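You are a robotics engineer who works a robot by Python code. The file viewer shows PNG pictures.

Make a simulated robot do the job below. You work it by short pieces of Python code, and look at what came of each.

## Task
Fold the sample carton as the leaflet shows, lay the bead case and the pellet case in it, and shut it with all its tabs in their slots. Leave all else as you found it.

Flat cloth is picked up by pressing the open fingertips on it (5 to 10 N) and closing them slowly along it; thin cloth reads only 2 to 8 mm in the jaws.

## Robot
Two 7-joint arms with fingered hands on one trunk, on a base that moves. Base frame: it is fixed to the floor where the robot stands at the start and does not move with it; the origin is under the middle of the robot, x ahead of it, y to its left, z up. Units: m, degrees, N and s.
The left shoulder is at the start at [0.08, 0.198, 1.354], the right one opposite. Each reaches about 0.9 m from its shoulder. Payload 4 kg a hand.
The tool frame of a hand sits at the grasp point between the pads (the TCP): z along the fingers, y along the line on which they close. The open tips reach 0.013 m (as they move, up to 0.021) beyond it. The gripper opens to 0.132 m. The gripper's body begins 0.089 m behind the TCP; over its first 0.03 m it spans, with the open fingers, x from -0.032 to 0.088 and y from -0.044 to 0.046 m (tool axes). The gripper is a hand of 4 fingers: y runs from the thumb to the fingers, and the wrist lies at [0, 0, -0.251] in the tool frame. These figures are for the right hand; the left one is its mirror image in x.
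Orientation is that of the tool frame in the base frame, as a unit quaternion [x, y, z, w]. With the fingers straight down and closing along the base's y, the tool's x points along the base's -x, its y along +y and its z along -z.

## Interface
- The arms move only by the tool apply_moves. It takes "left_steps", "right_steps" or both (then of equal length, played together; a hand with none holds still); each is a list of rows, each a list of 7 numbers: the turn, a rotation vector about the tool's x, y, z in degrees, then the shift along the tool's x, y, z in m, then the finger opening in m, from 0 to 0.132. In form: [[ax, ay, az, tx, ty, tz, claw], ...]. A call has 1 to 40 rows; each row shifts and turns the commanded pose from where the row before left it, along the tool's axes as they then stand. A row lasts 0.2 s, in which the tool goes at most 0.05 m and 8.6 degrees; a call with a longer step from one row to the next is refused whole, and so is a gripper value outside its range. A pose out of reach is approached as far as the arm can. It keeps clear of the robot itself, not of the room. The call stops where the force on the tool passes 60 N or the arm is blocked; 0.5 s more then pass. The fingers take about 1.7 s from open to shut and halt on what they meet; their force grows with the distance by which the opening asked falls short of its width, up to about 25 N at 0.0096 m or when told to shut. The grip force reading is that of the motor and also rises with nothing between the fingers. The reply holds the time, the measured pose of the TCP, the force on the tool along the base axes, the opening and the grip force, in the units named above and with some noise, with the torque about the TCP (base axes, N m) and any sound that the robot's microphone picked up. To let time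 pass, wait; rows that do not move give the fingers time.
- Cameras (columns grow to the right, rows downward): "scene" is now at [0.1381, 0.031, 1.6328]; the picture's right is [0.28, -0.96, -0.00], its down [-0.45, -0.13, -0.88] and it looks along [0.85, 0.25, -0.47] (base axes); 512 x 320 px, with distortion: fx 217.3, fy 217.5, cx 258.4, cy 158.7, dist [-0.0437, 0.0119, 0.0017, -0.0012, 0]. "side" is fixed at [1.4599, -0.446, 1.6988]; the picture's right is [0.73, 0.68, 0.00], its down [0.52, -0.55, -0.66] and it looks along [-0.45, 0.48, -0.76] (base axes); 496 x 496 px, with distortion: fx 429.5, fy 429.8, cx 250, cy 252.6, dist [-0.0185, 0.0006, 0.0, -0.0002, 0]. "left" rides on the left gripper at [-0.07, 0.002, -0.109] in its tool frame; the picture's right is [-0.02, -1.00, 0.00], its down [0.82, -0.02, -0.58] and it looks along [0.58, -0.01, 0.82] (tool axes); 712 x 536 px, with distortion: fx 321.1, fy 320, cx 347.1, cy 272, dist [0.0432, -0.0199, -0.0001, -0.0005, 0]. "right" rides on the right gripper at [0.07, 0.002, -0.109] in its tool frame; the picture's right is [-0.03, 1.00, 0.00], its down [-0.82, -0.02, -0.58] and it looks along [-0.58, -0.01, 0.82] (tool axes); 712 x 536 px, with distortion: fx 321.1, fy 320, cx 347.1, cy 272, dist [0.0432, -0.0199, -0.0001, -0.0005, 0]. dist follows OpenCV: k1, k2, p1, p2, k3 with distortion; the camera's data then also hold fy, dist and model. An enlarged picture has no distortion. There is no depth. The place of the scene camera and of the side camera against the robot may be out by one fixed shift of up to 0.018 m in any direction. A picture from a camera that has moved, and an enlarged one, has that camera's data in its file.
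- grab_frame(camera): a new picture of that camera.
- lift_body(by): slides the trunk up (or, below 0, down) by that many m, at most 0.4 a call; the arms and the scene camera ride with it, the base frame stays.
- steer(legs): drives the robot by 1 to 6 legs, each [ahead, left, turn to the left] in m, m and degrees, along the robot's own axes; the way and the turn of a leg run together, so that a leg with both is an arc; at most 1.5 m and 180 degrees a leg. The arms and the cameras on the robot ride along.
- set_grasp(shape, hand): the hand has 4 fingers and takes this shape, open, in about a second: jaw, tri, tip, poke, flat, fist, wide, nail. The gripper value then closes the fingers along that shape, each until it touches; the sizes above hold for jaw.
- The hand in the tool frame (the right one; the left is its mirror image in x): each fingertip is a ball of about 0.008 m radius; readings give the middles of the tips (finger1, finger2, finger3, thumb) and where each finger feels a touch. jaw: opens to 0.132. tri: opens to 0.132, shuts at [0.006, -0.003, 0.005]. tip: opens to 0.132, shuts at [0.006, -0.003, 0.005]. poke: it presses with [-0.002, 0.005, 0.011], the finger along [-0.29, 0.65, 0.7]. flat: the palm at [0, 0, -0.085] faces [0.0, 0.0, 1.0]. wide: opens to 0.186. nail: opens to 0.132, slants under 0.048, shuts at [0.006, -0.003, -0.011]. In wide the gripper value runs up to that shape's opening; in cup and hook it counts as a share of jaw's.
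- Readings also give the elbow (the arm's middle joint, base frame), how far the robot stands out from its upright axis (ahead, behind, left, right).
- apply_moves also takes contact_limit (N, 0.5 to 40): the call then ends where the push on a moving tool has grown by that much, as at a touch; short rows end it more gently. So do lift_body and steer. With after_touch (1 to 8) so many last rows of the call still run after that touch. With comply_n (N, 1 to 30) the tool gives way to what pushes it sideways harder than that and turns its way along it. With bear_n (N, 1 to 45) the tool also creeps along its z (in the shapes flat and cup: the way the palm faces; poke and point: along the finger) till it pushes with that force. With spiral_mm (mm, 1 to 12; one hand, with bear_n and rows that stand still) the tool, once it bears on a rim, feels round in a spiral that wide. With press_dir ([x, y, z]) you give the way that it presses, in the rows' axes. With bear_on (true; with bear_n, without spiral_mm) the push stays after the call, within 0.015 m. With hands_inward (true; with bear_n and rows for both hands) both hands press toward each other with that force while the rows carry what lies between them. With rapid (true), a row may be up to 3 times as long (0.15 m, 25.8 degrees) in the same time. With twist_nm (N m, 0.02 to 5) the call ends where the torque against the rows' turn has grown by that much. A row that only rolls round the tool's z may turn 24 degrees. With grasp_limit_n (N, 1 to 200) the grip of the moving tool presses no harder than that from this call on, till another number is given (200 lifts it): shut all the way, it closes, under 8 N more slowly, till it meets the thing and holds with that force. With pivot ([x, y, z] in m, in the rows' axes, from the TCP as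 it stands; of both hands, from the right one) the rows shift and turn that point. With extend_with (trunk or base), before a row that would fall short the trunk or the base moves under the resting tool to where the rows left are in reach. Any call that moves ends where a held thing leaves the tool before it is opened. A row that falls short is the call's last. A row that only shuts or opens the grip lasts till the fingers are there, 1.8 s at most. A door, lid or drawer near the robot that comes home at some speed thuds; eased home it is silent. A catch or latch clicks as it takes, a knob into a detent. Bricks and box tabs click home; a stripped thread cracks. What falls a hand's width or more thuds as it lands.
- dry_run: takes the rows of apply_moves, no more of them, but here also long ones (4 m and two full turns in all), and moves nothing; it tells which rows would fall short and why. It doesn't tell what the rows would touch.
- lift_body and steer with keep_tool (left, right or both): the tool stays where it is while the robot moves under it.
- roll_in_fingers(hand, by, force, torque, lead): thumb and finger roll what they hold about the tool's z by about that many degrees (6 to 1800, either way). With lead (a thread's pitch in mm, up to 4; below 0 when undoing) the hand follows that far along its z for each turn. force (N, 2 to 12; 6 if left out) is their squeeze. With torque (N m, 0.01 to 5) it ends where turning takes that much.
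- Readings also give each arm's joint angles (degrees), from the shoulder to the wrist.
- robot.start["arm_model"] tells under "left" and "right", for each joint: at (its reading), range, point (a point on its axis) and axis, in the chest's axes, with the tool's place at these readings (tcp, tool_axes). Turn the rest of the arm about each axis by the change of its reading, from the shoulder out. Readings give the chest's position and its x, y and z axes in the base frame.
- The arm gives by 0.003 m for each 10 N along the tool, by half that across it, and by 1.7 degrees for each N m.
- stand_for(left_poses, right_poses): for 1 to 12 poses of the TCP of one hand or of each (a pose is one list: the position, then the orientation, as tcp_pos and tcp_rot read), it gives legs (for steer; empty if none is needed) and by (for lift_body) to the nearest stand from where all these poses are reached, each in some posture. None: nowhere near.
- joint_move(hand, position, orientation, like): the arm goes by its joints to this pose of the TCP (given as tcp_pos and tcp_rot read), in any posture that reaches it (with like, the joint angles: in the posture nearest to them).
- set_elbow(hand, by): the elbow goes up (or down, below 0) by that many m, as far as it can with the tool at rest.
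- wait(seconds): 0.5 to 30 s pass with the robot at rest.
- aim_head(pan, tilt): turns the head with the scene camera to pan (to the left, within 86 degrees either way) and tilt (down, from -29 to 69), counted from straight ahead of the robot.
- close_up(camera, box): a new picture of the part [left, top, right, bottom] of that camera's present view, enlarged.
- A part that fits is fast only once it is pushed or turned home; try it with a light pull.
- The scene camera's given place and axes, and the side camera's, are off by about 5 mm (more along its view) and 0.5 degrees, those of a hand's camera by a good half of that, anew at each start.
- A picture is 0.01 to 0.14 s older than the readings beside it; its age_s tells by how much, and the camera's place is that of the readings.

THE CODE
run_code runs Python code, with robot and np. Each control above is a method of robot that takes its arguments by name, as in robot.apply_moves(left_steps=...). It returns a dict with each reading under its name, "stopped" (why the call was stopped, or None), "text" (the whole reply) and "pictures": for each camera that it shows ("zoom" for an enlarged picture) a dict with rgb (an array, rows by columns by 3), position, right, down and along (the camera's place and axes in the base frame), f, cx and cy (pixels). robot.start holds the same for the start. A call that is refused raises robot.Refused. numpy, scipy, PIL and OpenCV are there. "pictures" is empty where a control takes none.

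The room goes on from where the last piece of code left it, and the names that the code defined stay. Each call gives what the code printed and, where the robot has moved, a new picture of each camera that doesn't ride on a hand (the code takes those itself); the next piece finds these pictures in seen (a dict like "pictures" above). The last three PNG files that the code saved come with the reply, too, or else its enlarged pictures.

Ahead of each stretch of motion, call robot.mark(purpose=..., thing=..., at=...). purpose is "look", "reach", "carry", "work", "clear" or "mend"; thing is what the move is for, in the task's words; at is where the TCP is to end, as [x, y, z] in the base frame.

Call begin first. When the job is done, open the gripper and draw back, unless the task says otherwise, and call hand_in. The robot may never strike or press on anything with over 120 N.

Request:
begin()

```text
The code runs in /workdir/runs/start0.
t: 0.0
left_tcp_pos: [0.3948, 0.2355, 0.9582]
left_tcp_rot: [0.001, 1.0, 0.0, -0.001]
left_ft_force: [0.6, 0.3, 0.6]
left_wrist_torque: [0.0, 0.0, -0.03]
left_grip_width: 0.1319
left_grasp_force: 0.1
left_shape: jaw
left_fingertips: [[-0.0185, 0.0742, 0.0048], [0.0174, 0.0743, 0.0057], [0.0182, -0.0733, 0.0054], [-0.0185, -0.0738, 0.0052]]
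left_joint angles: [6.9, -44.6, 85.0, 71.6, 58.7, -146.3, 141.9]
left_elbow: [0.0957, 0.199, 1.1289]
right_tcp_pos: [0.4413, -0.1282, 0.9576]
right_tcp_rot: [0.001, 1.0, 0.0, 0.0]
right_ft_force: [-0.6, 0.1, 0.3]
right_wrist_torque: [-0.02, -0.01, 0.01]
right_grip_width: 0.132
right_grasp_force: 0.0
right_shape: jaw
right_fingertips: [[0.0182, 0.0745, 0.0046], [-0.0175, 0.0738, 0.0051], [-0.018, -0.0742, 0.0044], [0.0179, -0.0738, 0.0054]]
right_joint angles: [-10.9, -21.2, 64.1, 75.2, 105.8, 163.9, 26.8]
right_elbow: [0.1601, -0.1823, 1.0961]
trunk travel left (down, up): [-0.763, 0.077]
robot x, y, heading: [0.0001, 0.0002, 0.0]
stands out: [0.5, 0.275, 0.319, 0.277]
chest position: [0.0028, 0.0009, 1.3525]
chest axes: [[1.0, 0.0, -0.0014], [0.0, 1.0, -0.0002], [0.0014, 0.0002, 1.0]]
head pan, tilt: [16.2, 28.1]
at 0 s; pictures: scene, side
```

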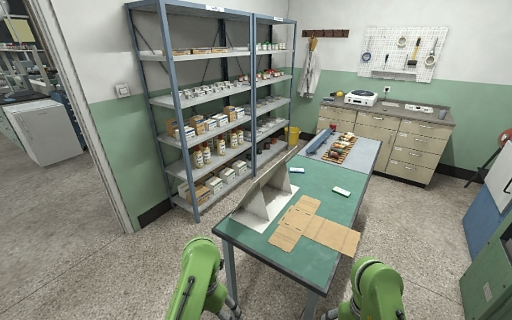

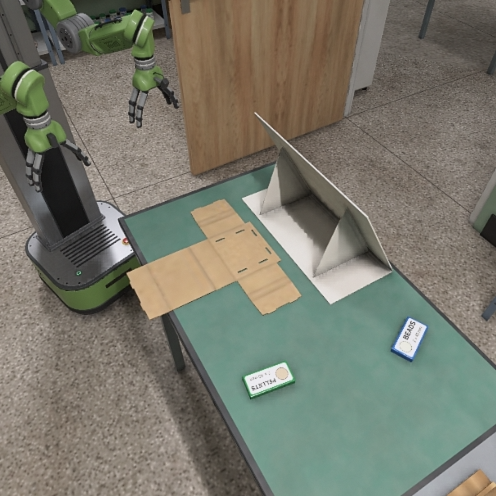

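```python
import json
from PIL import Image
print(robot.start.keys())
for k,v in robot.start['pictures'].items():
    print(k,{a:b for a,b in v.items() if a!='rgb'})
print(json.dumps(robot.start['arm_model'],default=str))
r1=robot.close_up(camera='side',box=[110,170,330,340])
r2=robot.close_up(camera='scene',box=[210,140,380,280])
Image.fromarray(r1['pictures']['zoom']['rgb']).save('a.png')
Image.fromarray(r2['pictures']['zoom']['rgb']).save('b.png')
print(r1['text']); print(r2['text'])
print({a:b for a,b in r1['pictures']['zoom'].items() if a!='rgb'})
```

```text
dict_keys(['stopped', 'text', 't', 'left_tcp_pos', 'left_tcp_rot', 'left_ft_force', 'left_wrist_torque', 'left_grip_width', 'left_grasp_force', 'left_shape', 'left_fingertips', 'left_joint angles', 'left_elbow', 'right_tcp_pos', 'right_tcp_rot', 'right_ft_force', 'right_wrist_torque', 'right_grip_width', 'right_grasp_force', 'right_shape', 'right_fingertips', 'right_joint angles', 'right_elbow', 'trunk travel left (down, up)', 'robot x, y, heading', 'stands out', 'chest position', 'chest axes', 'head pan, tilt', 'pictures', 'arm_model'])
scene {'position': array([0.1381, 0.031 , 1.6328]), 'right': array([ 2.788e-01, -9.603e-01, -2.000e-04]), 'down': array([-0.4535, -0.1315, -0.8815]), 'along': array([ 0.8465,  0.2459, -0.4722]), 'f': 217.3, 'cx': 258.4, 'cy': 158.7, 'fy': 217.5, 'dist': array([-0.0437,  0.0119,  0.0017, -0.0012,  0.    ]), 'model': 'radial', 'age_s': 0.031}
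right {'position': array([ 0.3706, -0.1255,  1.067 ]), 'right': array([ 2.550e-02,  9.997e-01, -2.000e-04]), 'down': array([ 0.8177, -0.0208,  0.5753]), 'along': array([ 0.5751, -0.0148, -0.818 ]), 'f': 321.1, 'cx': 347.1, 'cy': 272.0, 'fy': 320.0, 'dist': array([ 0.0432, -0.0199, -0.0001, -0.0005,  0.    ]), 'model': 'radial', 'age_s': 0.023}
left {'position': array([0.4635, 0.2376, 1.067 ]), 'right': array([ 0.0266, -0.9997, -0.0015]), 'down': array([-0.8163, -0.0225,  0.5772]), 'along': array([-0.5771, -0.0142, -0.8166]), 'f': 321.1, 'cx': 347.1, 'cy': 272.0, 'fy': 320.0, 'dist': array([ 0.0432, -0.0199, -0.0001, -0.0005,  0.    ]), 'model': 'radial', 'age_s': 0.034}
side {'position': array([ 1.4599, -0.446 ,  1.6988]), 'right': array([0.7295, 0.684 , 0.    ]), 'down': array([ 0.5168, -0.5513, -0.655 ]), 'along': array([-0.448 ,  0.4778, -0.7556]), 'f': 429.5, 'cx': 250.0, 'cy': 252.6, 'fy': 429.8, 'dist': array([-0.0185,  0.0006,  0.    , -0.0002,  0.    ]), 'model': 'radial', 'age_s': 0.11}
{"left": {"at": [6.86, -44.56, 84.96, 71.62, 58.73, -146.27, 141.86], "range": [[-107.0, 107.0], [-66.0, 124.0], [-26.0, 95.0], [2.0, 147.0], [-164.0, 164.0], [-164.0, 164.0], [-172.0, 172.0]], "point": [[0.078, 0.1972, 0.1003], [0.0781, 0.1972, 0.0003], [-0.0387, 0.1832, -0.1195], [0.0968, 0.1995, -0.2239], [0.2, 0.2119, -0.2205], [0.3909, 0.2349, -0.1425], [0.3911, 0.235, -0.2125]], "axis": [[-0.0014, -0.0002, 1.0], [0.1195, -0.9928, 0.0], [0.1195, -0.9928, 0.0], [0.1195, -0.9928, 0.0], [-0.9199, -0.1107, -0.3762], [-0.6829, -0.5349, 0.4976], [-0.0028, -0.0012, 1.0]], "slides": [false, false, false, false, false, false, false], "tcp": [0.3916, 0.2352, -0.3938], "tool_axes": [[-1.0, 0.0007, -0.0028], [0.0007, 1.0, 0.0012], [0.0028, 0.0012, -1.0]]}, "right": {"at": [-10.95, -21.2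, 64.06, 75.22, 105.8, 163.89, 26.75], "range": [[-107.0, 107.0], [-66.0, 124.0], [-26.0, 95.0], [2.0, 147.0], [-164.0, 164.0], [-164.0, 164.0], [-172.0, 172.0]], "point": [[0.078, -0.1978, 0.1003], [0.0781, -0.1978, 0.0002], [0.0187, -0.2093, -0.1565], [0.1569, -0.1826, -0.2548], [0.2581, -0.163, -0.2405], [0.4377, -0.1283, -0.1426], [0.4379, -0.1283, -0.2126]], "axis": [[0.0014, 0.0002, -1.0], [0.1899, -0.9818, 0.0001], [0.1899, -0.9818, 0.0001], [0.1899, -0.9818, 0.0001], [0.8656, 0.1674, 0.472], [0.7743, 0.3899, -0.4985], [0.002, 0.0003, -1.0]], "slides": [false, false, false, false, false, false, false], "tcp": [0.4382, -0.1282, -0.3939], "tool_axes": [[-1.0, 0.0001, -0.002], [0.0001, 1.0, 0.0003], [0.002, 0.0003, -1.0]]}}
2.25 times; it has an f, cx and cy of its own
2.24 times; it has an f, cx and cy of its own
{'position': array([ 1.4599, -0.446 ,  1.6988]), 'right': array([0.7295, 0.684 , 0.    ]), 'down': array([ 0.5168, -0.5513, -0.655 ]), 'along': array([-0.448 ,  0.4778, -0.7556]), 'f': 966.2, 'cx': 315.6, 'cy': 242.5, 'age_s': 0.11}
at 0 s; pictures: a.png, b.png
```

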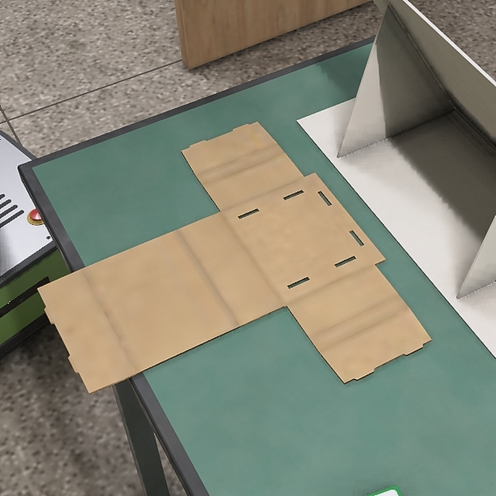

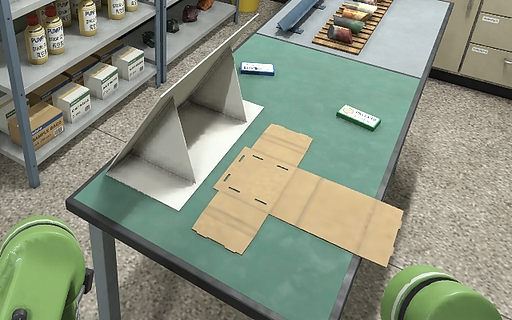

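```python
import cv2
def save(p,name,scale=1):
    im=Image.fromarray(p['rgb'])
    if scale!=1: im=im.resize((int(im.width*scale),int(im.height*scale)),Image.LANCZOS)
    im.save(name)
pl=robot.grab_frame(camera='left')['pictures']['left']
pr=robot.grab_frame(camera='right')['pictures']['right']
save(pl,'a.png'); save(pr,'b.png')
save(robot.start['pictures']['scene'],'c.png',3)
```

```text
at 0 s; pictures: a.png, b.png, c.png
```

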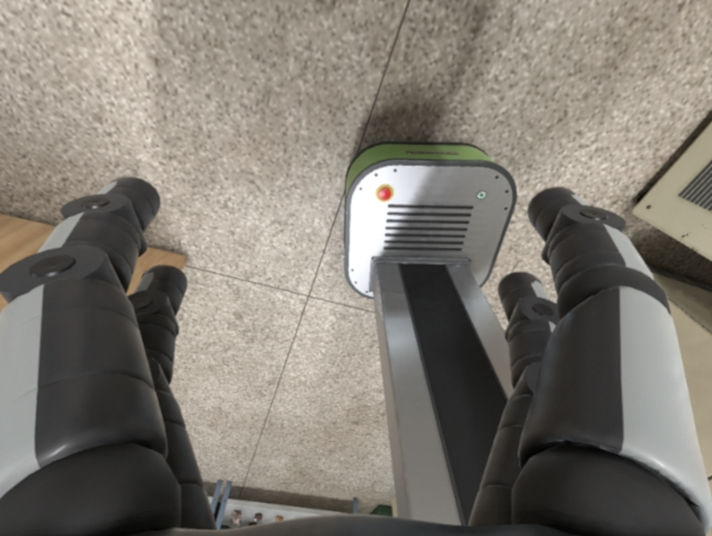

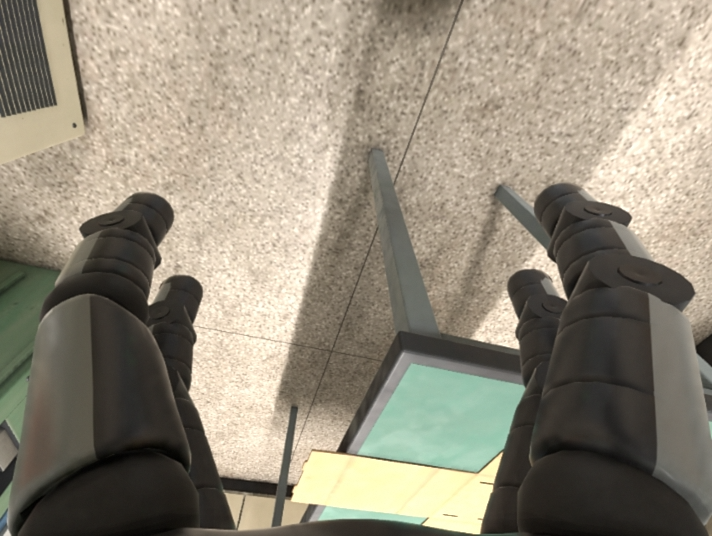

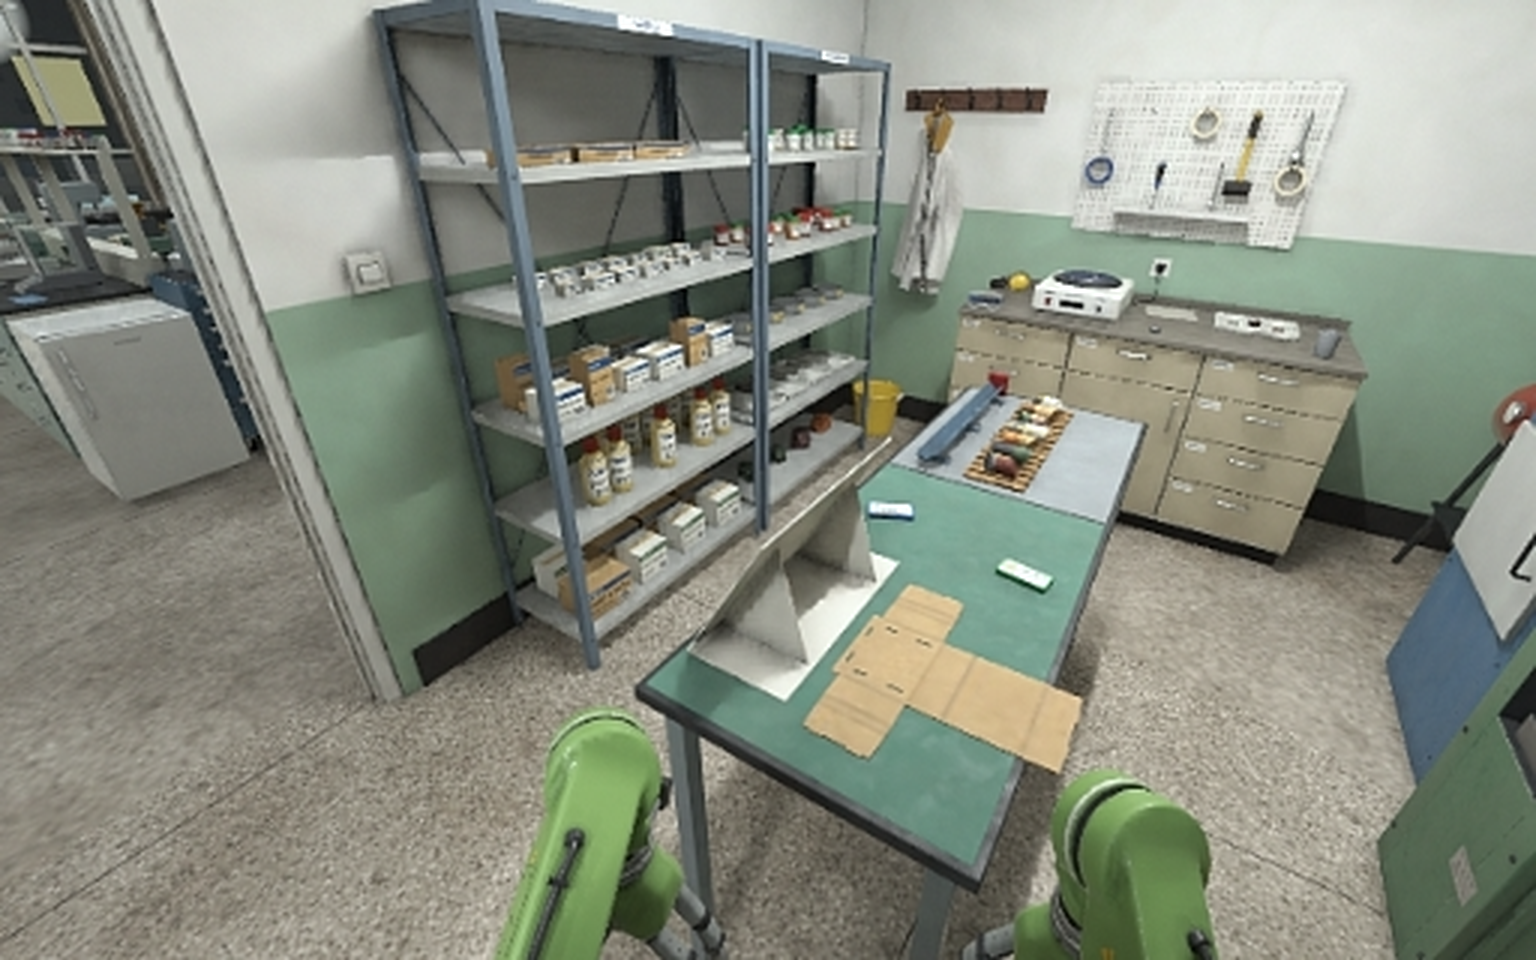

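```python
from scipy.spatial.transform import Rotation as Rot
def ray(p,u,v):
    fy=p.get('fy',p['f'])
    if 'dist' in p:
        K=np.array([[p['f'],0,p['cx']],[0,fy,p['cy']],[0,0,1]])
        x,y=cv2.undistortPoints(np.array([[[u,v]]],float),K,np.array(p['dist'],float))[0,0]
    else:
        x,y=(u-p['cx'])/p['f'],(v-p['cy'])/fy
    d=x*np.array(p['right'])+y*np.array(p['down'])+np.array(p['along'])
    return np.array(p['position']),d/np.linalg.norm(d)
def onz(p,u,v,z):
    o,d=ray(p,u,v); return o+d*(z-o[2])/d[2]
def tri(*obs):
    A=np.zeros((3,3));b=np.zeros(3);rs=[]
    for p,u,v in obs:
        o,d=ray(p,u,v);M=np.eye(3)-np.outer(d,d);A+=M;b+=M@o;rs.append((o,M))
    X=np.linalg.solve(A,b)
    return X,[round(float(np.linalg.norm(M@(X-o))),4) for o,M in rs]
def proj(p,X):
    X=np.atleast_2d(X)-np.array(p['position'])
    c=np.stack([X@p['right'],X@p['down'],X@p['along']],1)
    fy=p.get('fy',p['f'])
    K=np.array([[p['f'],0,p['cx']],[0,fy,p['cy']],[0,0,1]])
    return cv2.projectPoints(c,np.zeros(3),np.zeros(3),K,np.array(p.get('dist',np.zeros(5)),float))[0][:,0]
np.set_printoptions(precision=4,suppress=True,linewidth=160)
Z1=r1['pictures']['zoom'];Z2=r2['pictures']['zoom']
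pairs={'lidend near':((38,287),(388,267)),'lidend far':((89,392),(403,209)),
'base far-front':((386,261),(246,146)),'base near-front':((316,173),(214,187)),
'stand near -y':((296,120),(179,210)),'table corner':((17,165),(None,None))}
for k,(a,b) in pairs.items():
    if b[0] is None: continue
    print(k,tri((Z1,*a),(Z2,*b)))
S0=robot.start['pictures']
print(tri((S0['side'],118,219),(S0['scene'],979/3,886/3)))
print('stand top near',tri((S0['side'],255,113),(S0['scene'],770/3,540/3)))
print('stand base far -y',tri((S0['side'],330,303),(S0['scene'],899/3,563/3)))
print('pellet',tri((S0['side'],269,380),(S0['scene'],1025/3,573/3)))
print('bead',tri((S0['side'],409,338),(S0['scene'],890/3,508/3)))
r3=robot.close_up(camera='side',box=[220,100,420,310]); save(r3['pictures']['zoom'],'a.png',2)
r4=robot.close_up(camera='side',box=[185,195,305,315]); save(r4['pictures']['zoom'],'b.png',2)
r5=robot.close_up(camera='side',box=[120,225,240,345]); save(r5['pictures']['zoom'],'c.png',2)
```

```text
lidend near (array([ 0.7953, -0.1782,  0.875 ]), [0.0005, 0.0005])
lidend far (array([ 0.9432, -0.2217,  0.8767]), [0.0017, 0.0017])
base far-front (array([1.0475, 0.1099, 0.8757]), [0.0016, 0.0016])
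base near-front (array([0.897 , 0.156 , 0.8763]), [0.0008, 0.0008])
stand near -y (array([0.8142, 0.209 , 0.877 ]), [0.0023, 0.0023])
(array([ 0.6164, -0.0773,  0.8652]), [0.0014, 0.0014])
stand top near (array([0.8362, 0.2393, 1.1432]), [0.0026, 0.0026])
stand base far -y (array([1.212 , 0.0885, 0.8773]), [0.0009, 0.0009])
pellet (array([ 1.2355, -0.1495,  0.8846]), [0.0013, 0.0013])
bead (array([1.3933, 0.128 , 0.889 ]), [0.0047, 0.0047])
at 0 s; pictures: a.png, b.png, c.png
```

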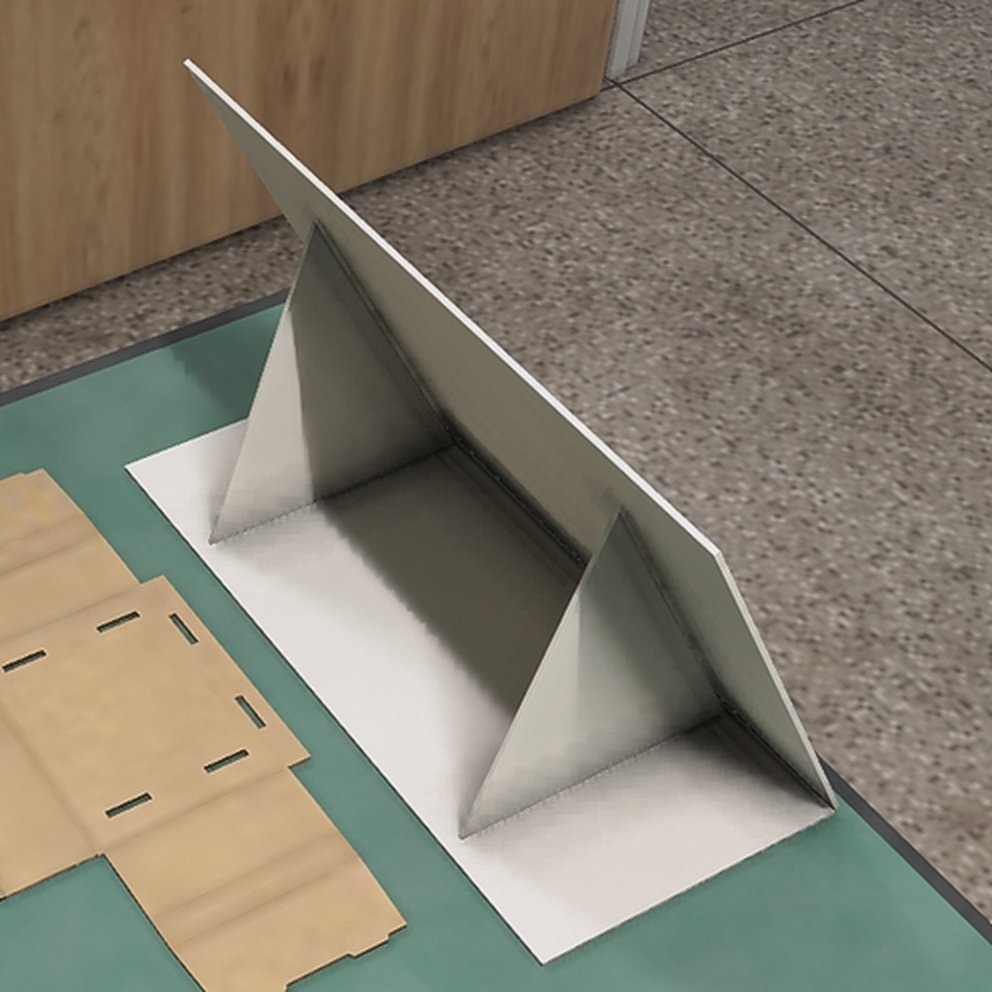

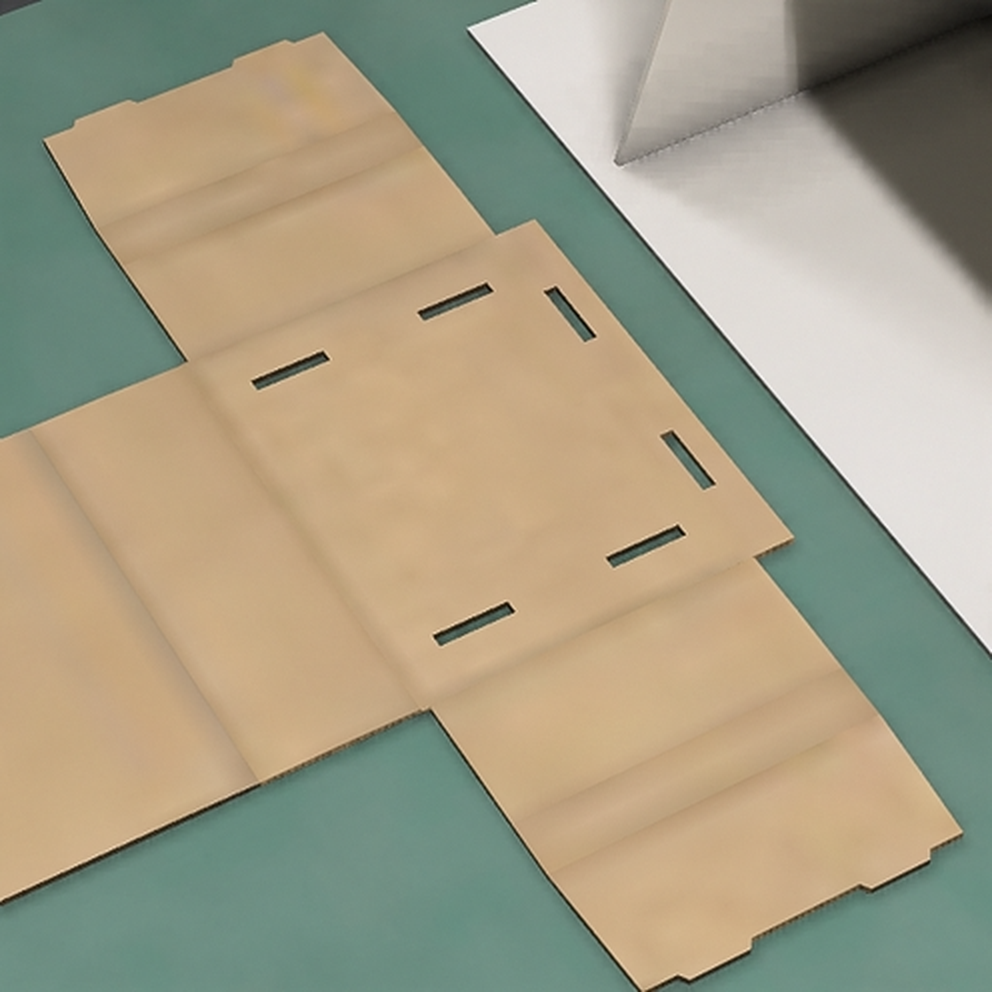

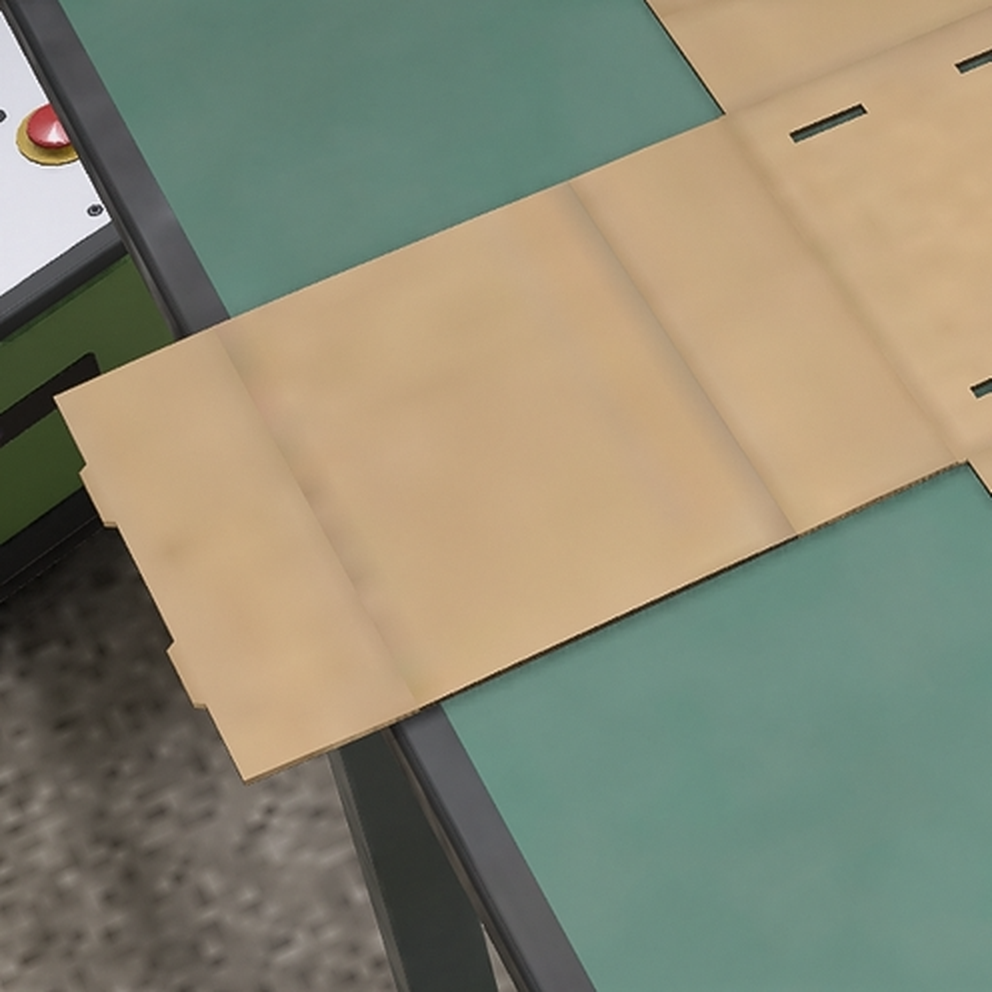

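```python
ang=np.degrees(np.arctan2(0.1099-0.156,1.0475-0.897)); print(ang, np.degrees(np.arctan2(0.0885-0.209,1.212-0.8142)))
def ortho(p,org,ang,ur,vr,z,res=0.0005,grid=0.01):
    a=np.radians(ang);U=np.array([np.cos(a),np.sin(a),0]);V=np.array([-np.sin(a),np.cos(a),0])
    us=np.arange(ur[0],ur[1],res);vs=np.arange(vr[1],vr[0],-res)
    uu,vv=np.meshgrid(us,vs)
    X=np.array([org[0],org[1],z])+uu[...,None]*U+vv[...,None]*V
    px=proj(p,X.reshape(-1,3)).reshape(uu.shape+(2,)).astype(np.float32)
    im=cv2.remap(p['rgb'],px[...,0],px[...,1],cv2.INTER_CUBIC)
    if grid:
        for u in np.arange(np.ceil(ur[0]/grid)*grid,ur[1],grid):
            x=int(round((u-ur[0])/res)); big=abs(round(u/grid))%5==0
            cv2.line(im,(x,0),(x,14 if big else 6),(255,0,0),1)
            if big: cv2.putText(im,'%.0f'%(u*1000),(x+2,26),0,0.4,(255,255,0),1)
        for v in np.arange(np.ceil(vr[0]/grid)*grid,vr[1],grid):
            y=int(round((vr[1]-v)/res)); big=abs(round(v/grid))%5==0
            cv2.line(im,(0,y),(14 if big else 6,y),(255,0,0),1)
            if big: cv2.putText(im,'%.0f'%(v*1000),(16,y+4),0,0.4,(255,255,0),1)
    return im
org=(0.955,0.07)
Image.fromarray(ortho(Z1,org,-16.9,(-0.25,0.25),(-0.32,0.14),0.876)).save('a.png')
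Image.fromarray(ortho(S0['side'],org,-16.9,(-0.4,0.7),(-0.4,0.5),0.874,res=0.001,grid=0.02)).save('b.png')
Image.fromarray(ortho(S0['scene'],(0,0),0,(0,3.5),(-1.5,2.2),0.0,res=0.004,grid=0.1)).save('c.png')
```

```text
-17.030470328915435 -16.85240230734394
at 0 s; pictures: a.png, b.png, c.png
```

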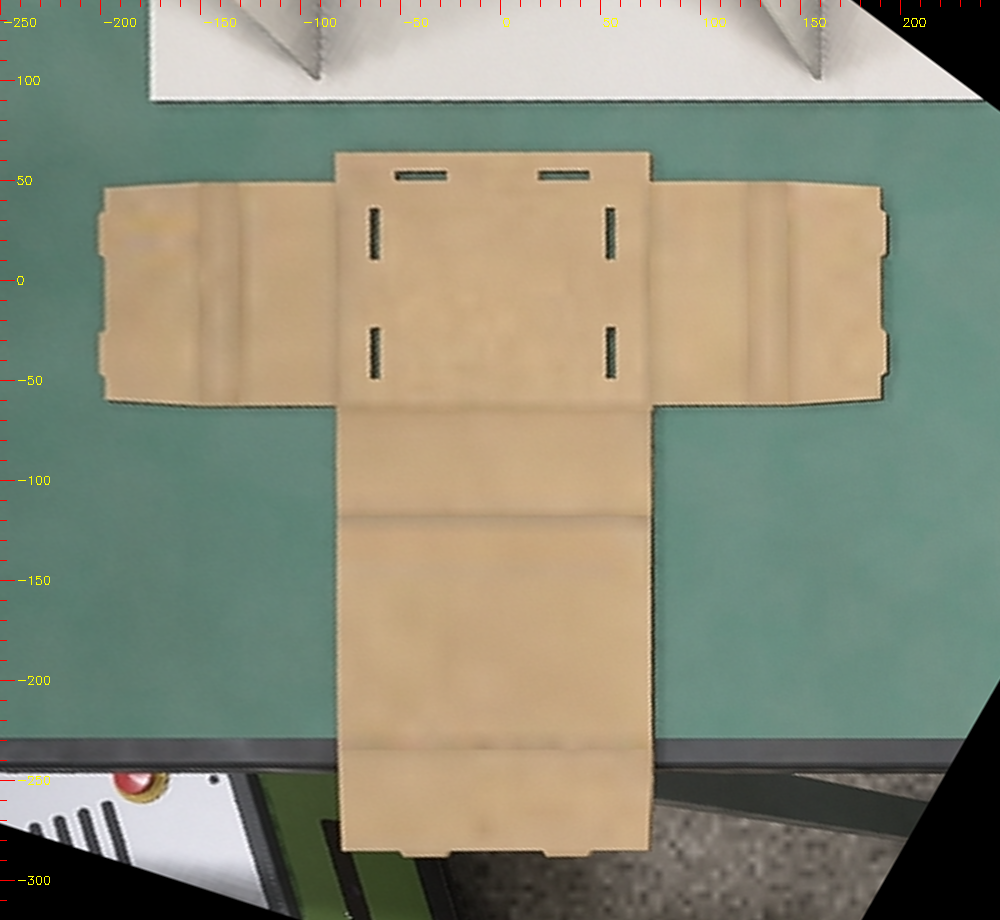

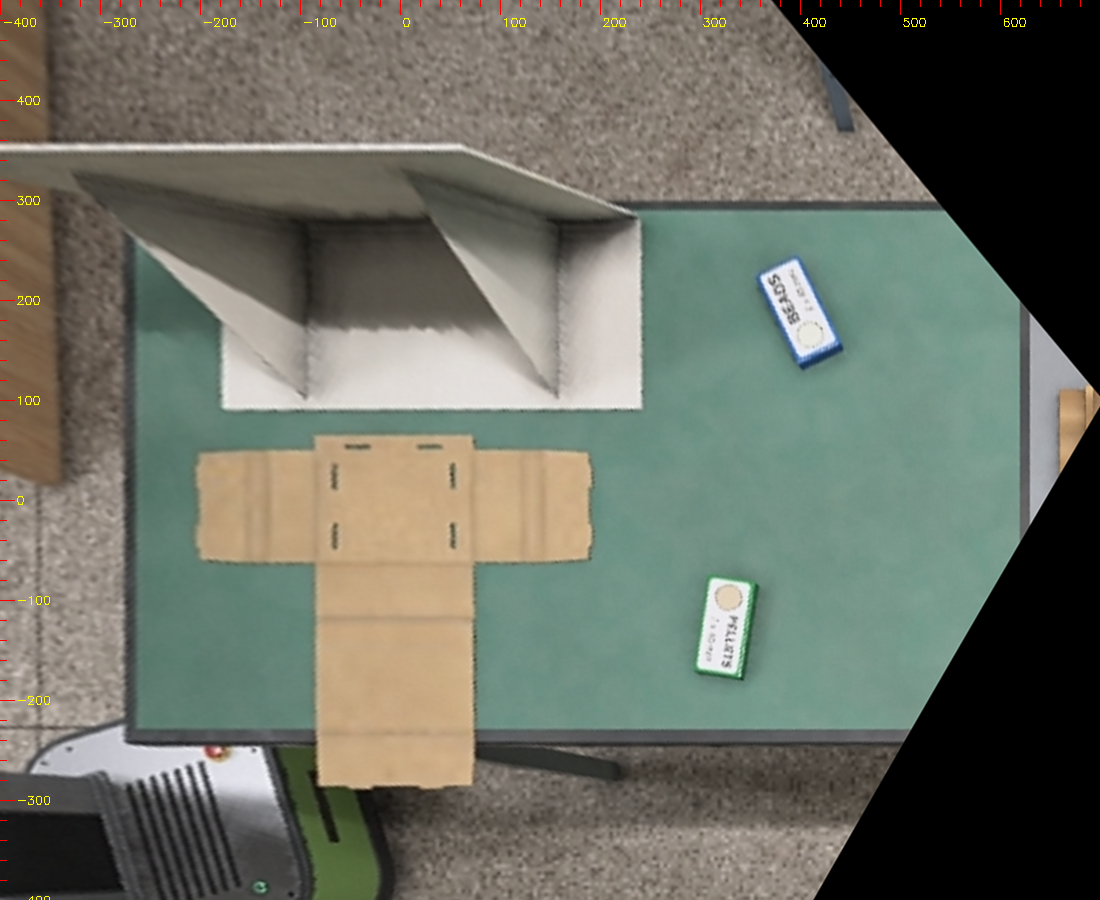

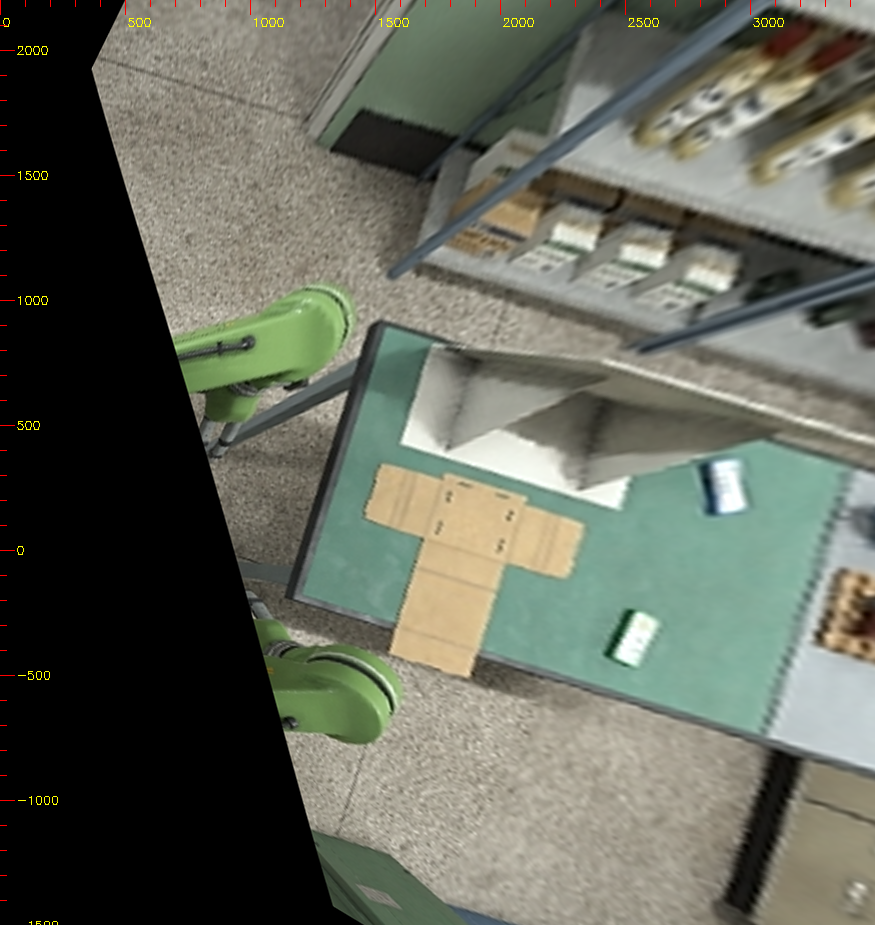

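```python
a0=np.radians(-16.9);U=np.array([np.cos(a0),np.sin(a0),0]);V=np.array([-np.sin(a0),np.cos(a0),0]);O=np.array([0.955,0.07,0])
def uv(X): X=np.array(X)-O; return np.array([X@U,X@V,X[2]])
def W(u,v,z): return O+u*U+v*V+np.array([0,0,z])
for n,p,u,v in [('door a',S0['side'],192,175),('door b',S0['side'],352,115),('shelf',S0['scene'],595/3,668/3),('frame',S0['scene'],400/3,700/3),('green cab',S0['scene'],1380/3,860/3),('blue',S0['scene'],1388/3,665/3),('blue2',S0['scene'],1420/3,780/3),
 ('leg1',pr,376,150),('leg2',pr,498,188),('leg3',pr,294,407),('beige',pr,85,128),('beigeL',pl,632,210),('beigeL2',pl,712,112),('doorL',pl,187,255),('greenR',pr,57,270),('robot',None,0,0)]:
    X=onz(p,u,v,0) if p else np.zeros(3); print(n,X,uv(X))
im=[ortho(p,org,-16.9,(-2,2),(-2,2),0.0,res=0.004,grid=0.1) for p in (S0['scene'],pr,pl)]
for i,n in zip(im,'abc'): Image.fromarray(i).save(n+'.png')
```

```text
door a [-0.2462  0.8469  0.    ] [-1.3752  0.3942  0.    ]
door b [0.0886 2.1019 0.    ] [-1.4197  1.6923  0.    ]
shelf [1.5539 1.0869 0.    ] [0.2774 1.1471 0.    ]
frame [1.2416 1.6267 0.    ] [-0.1783  1.5728  0.    ]
green cab [ 1.4968 -1.2003  0.    ] [ 0.8876 -1.0579  0.    ]
blue [ 2.3222 -1.5883  0.    ] [ 1.7902 -1.1892  0.    ]
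blue2 [ 1.8039 -1.4358  0.    ] [ 1.25  -1.194  0.   ]
leg1 [ 0.6461 -0.0404  0.    ] [-0.2634 -0.1955  0.    ]
leg2 [0.7836 0.3771 0.    ] [-0.2533  0.244   0.    ]
leg3 [ 2.0587 -0.472   0.    ] [ 1.2136 -0.1977  0.    ]
beige [ 0.565  -0.9255  0.    ] [-0.0837 -1.0659  0.    ]
beigeL [ 0.0043 -0.7739  0.    ] [-0.6643 -1.0838  0.    ]
beigeL2 [ 0.321 -0.846  0.   ] [-0.3403 -1.0608  0.    ]
doorL [-0.2266  0.8434  0.    ] [-1.3554  0.3965  0.    ]
greenR [ 1.0821 -1.2917  0.    ] [ 0.5174 -1.2659  0.    ]
robot [0. 0. 0.] [-0.8934 -0.3446  0.    ]
at 0 s; pictures: a.png, b.png, c.png
```

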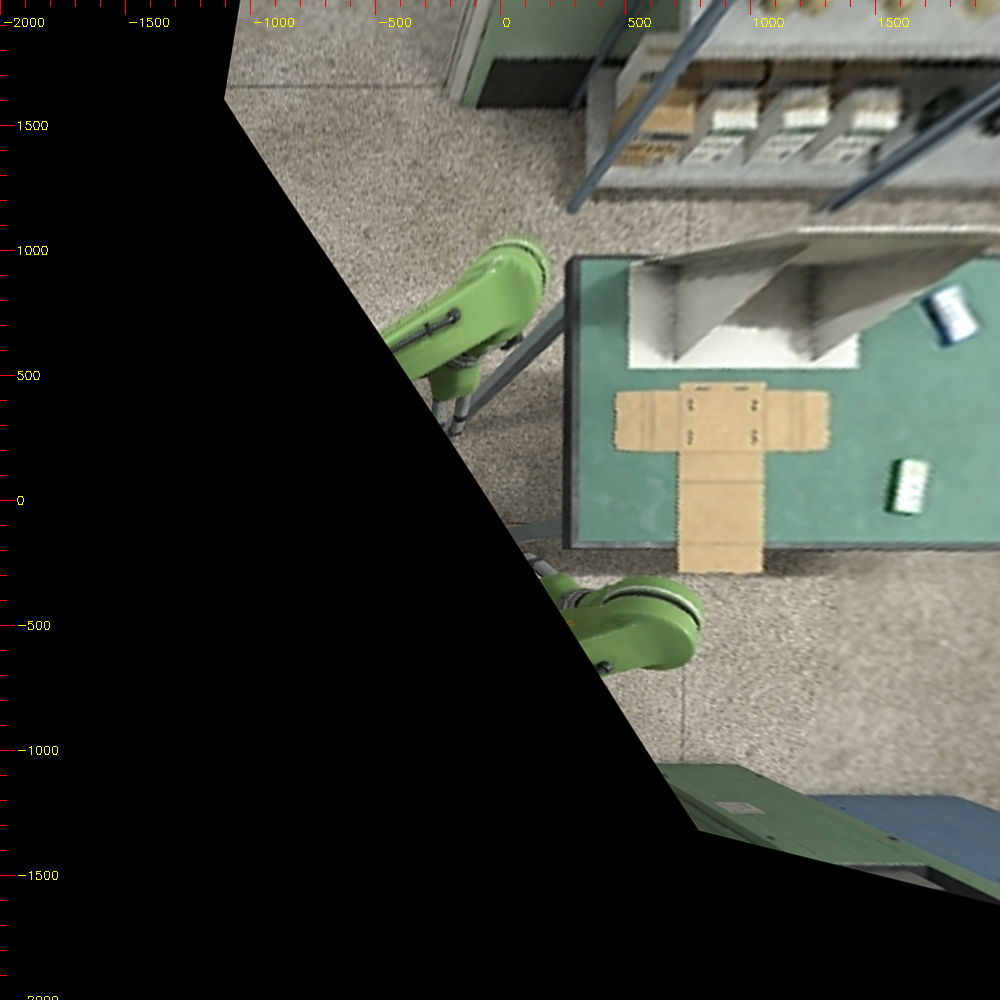

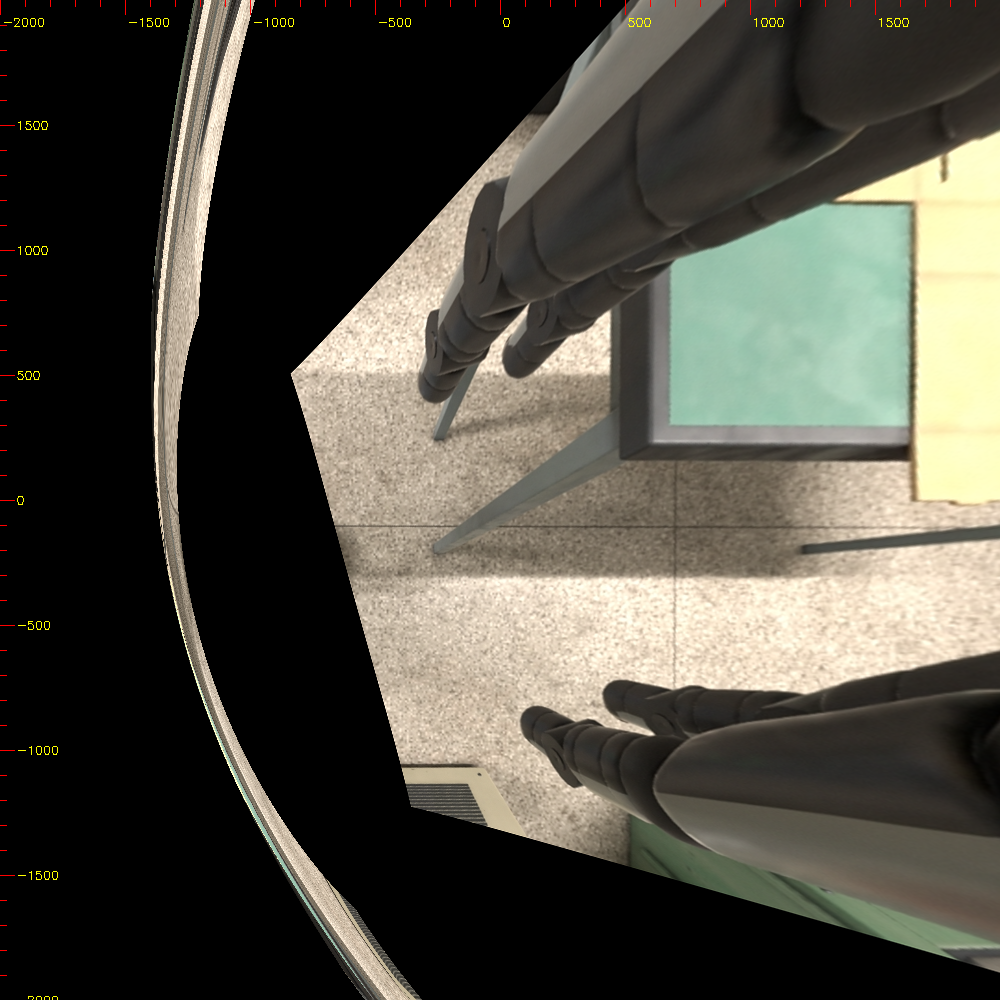

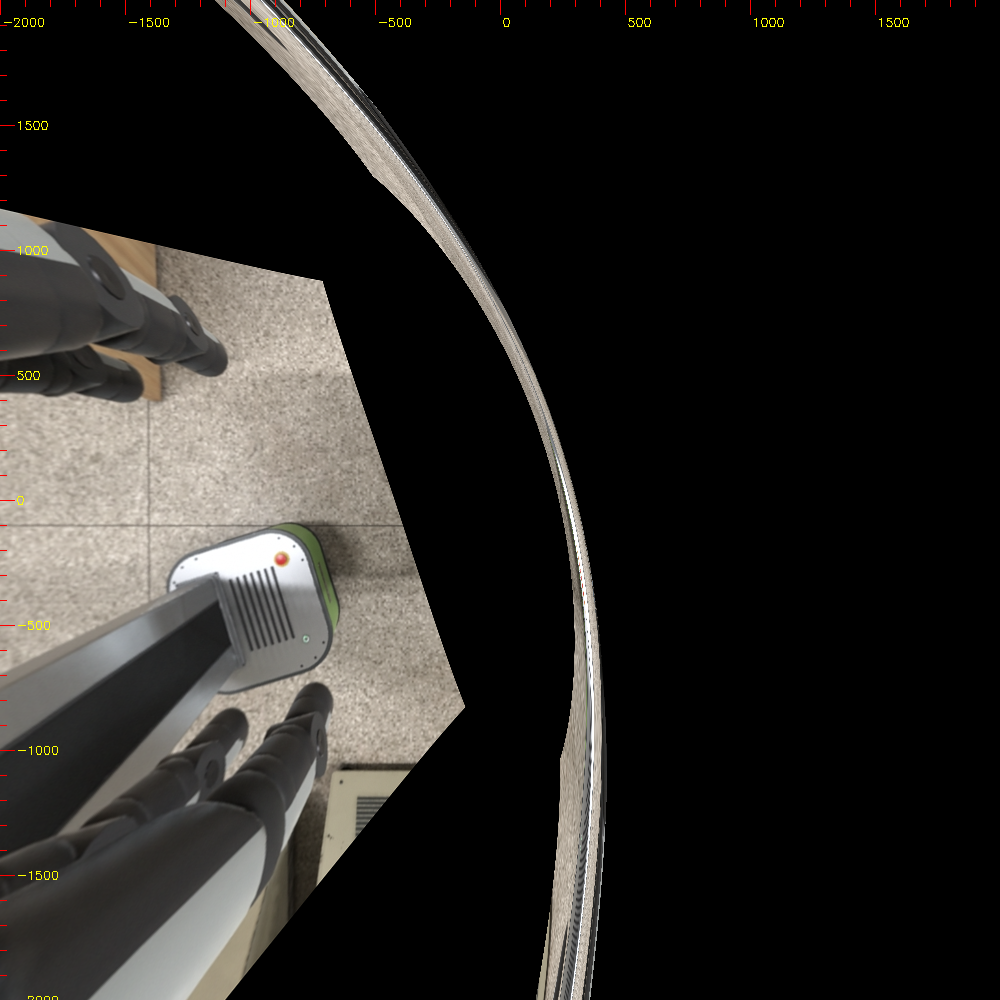

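```python
robot.mark(purpose='look',thing='leaflet',at=[0.53,0.37,0.958])
r=robot.steer(legs=[[0,0.4,-20]])
print(r['robot x, y, heading'],r['stopped'])
x,y,h=r['robot x, y, heading']
if x>0.04:
    r=robot.steer(legs=[[0,0.4,-20]])
    print(r['robot x, y, heading'],r['stopped'])
    r=robot.aim_head(pan=3,tilt=40)
    print(r['text'])
```

```text
[0.0699, 0.3915, -20.0] None
[0.2667, 0.7334, -40.1] None
t: 7.6
left_tcp_pos: [0.7182, 0.6579, 0.9573]
left_tcp_rot: [0.343, 0.939, 0.0, -0.001]
left_ft_force: [-0.1, -0.2, 0.3]
left_wrist_torque: [0.01, 0.02, 0.0]
left_grip_width: 0.1319
left_grasp_force: 0.0
left_shape: jaw
left_fingertips: [[-0.0185, 0.0742, 0.0048], [0.0174, 0.0743, 0.0057], [0.0182, -0.0733, 0.0054], [-0.0185, -0.0738, 0.0052]]
left_joint angles: [6.8, -43.8, 84.1, 72.5, 60.3, -148.3, 143.5]
left_elbow: [0.4688, 0.8212, 1.1253]
right_tcp_pos: [0.5211, 0.3489, 0.9582]
right_tcp_rot: [0.342, 0.94, 0.0, 0.0]
right_ft_force: [-0.2, -0.2, -0.3]
right_wrist_torque: [0.0, 0.0, -0.03]
right_grip_width: 0.132
right_grasp_force: 0.0
right_shape: jaw
right_fingertips: [[0.0182, 0.0745, 0.0046], [-0.0175, 0.0738, 0.0051], [-0.018, -0.0742, 0.0044], [0.0179, -0.0738, 0.0054]]
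right_joint angles: [-10.9, -21.5, 65.1, 74.5, 105.4, 164.3, 26.3]
right_elbow: [0.2689, 0.4888, 1.0983]
trunk travel left (down, up): [-0.76, 0.08]
robot x, y, heading: [0.2668, 0.7337, -40.1]
stands out: [0.501, 0.275, 0.319, 0.277]
chest position: [0.266, 0.7296, 1.3511]
chest axes: [[0.7658, -0.6431, -0.0014], [0.6431, 0.7658, -0.0003], [0.0012, -0.0007, 1.0]]
head pan, tilt: [3.1, 40.0]
at 8 s; pictures: scene, side
```

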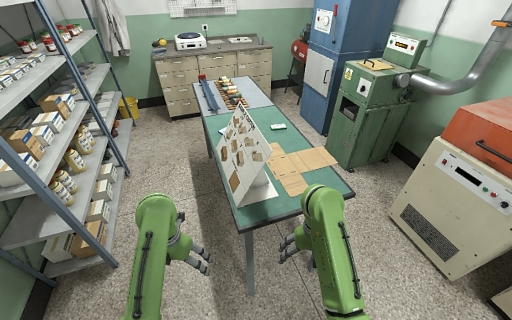

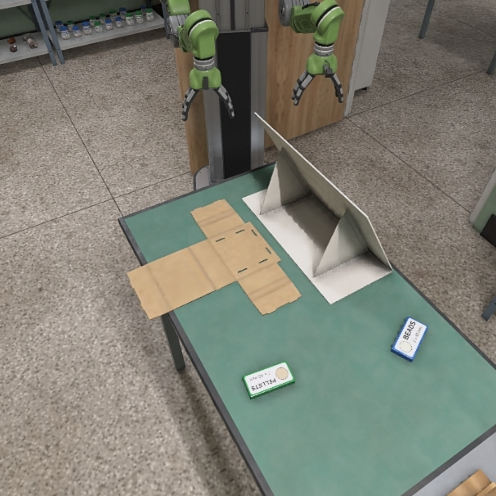

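```python
S1=dict(seen)
z=robot.close_up(camera='scene',box=[170,98,310,210])['pictures']['zoom']
save(z,'a.png',2)
def rect(p,P0,A,B,res=0.0004):
    la,lb=np.linalg.norm(A),np.linalg.norm(B)
    aa,bb=np.meshgrid(np.arange(0,la,res)/la,np.arange(0,lb,res)/lb)
    X=P0+aa[...,None]*A+bb[...,None]*B
    px=proj(p,X.reshape(-1,3)).reshape(aa.shape+(2,)).astype(np.float32)
    return cv2.remap(p['rgb'],px[...,0],px[...,1],cv2.INTER_CUBIC),cv2.remap(np.ones(p['rgb'].shape[:2],np.float32),px[...,0],px[...,1],cv2.INTER_LINEAR)
P0=W(0.26,0.118,1.16);A=-0.46*U;B=W(0.26,0.30,0.86)-P0
acc=0;wt=0;LZ=[]
for top in (98,125,152):
    for k in range(3):
        z=robot.close_up(camera='scene',box=[202,top,288,top+54])['pictures']['zoom'];LZ.append(z)
        im,w=rect(z,P0,A,B); w=(w>0.999).astype(float)[...,None]; acc=acc+im*w; wt=wt+w
Image.fromarray((acc/np.maximum(wt,1e-6)).astype(np.uint8)).save('b.png')
```

```text
at 8 s; pictures: a.png, b.png
```

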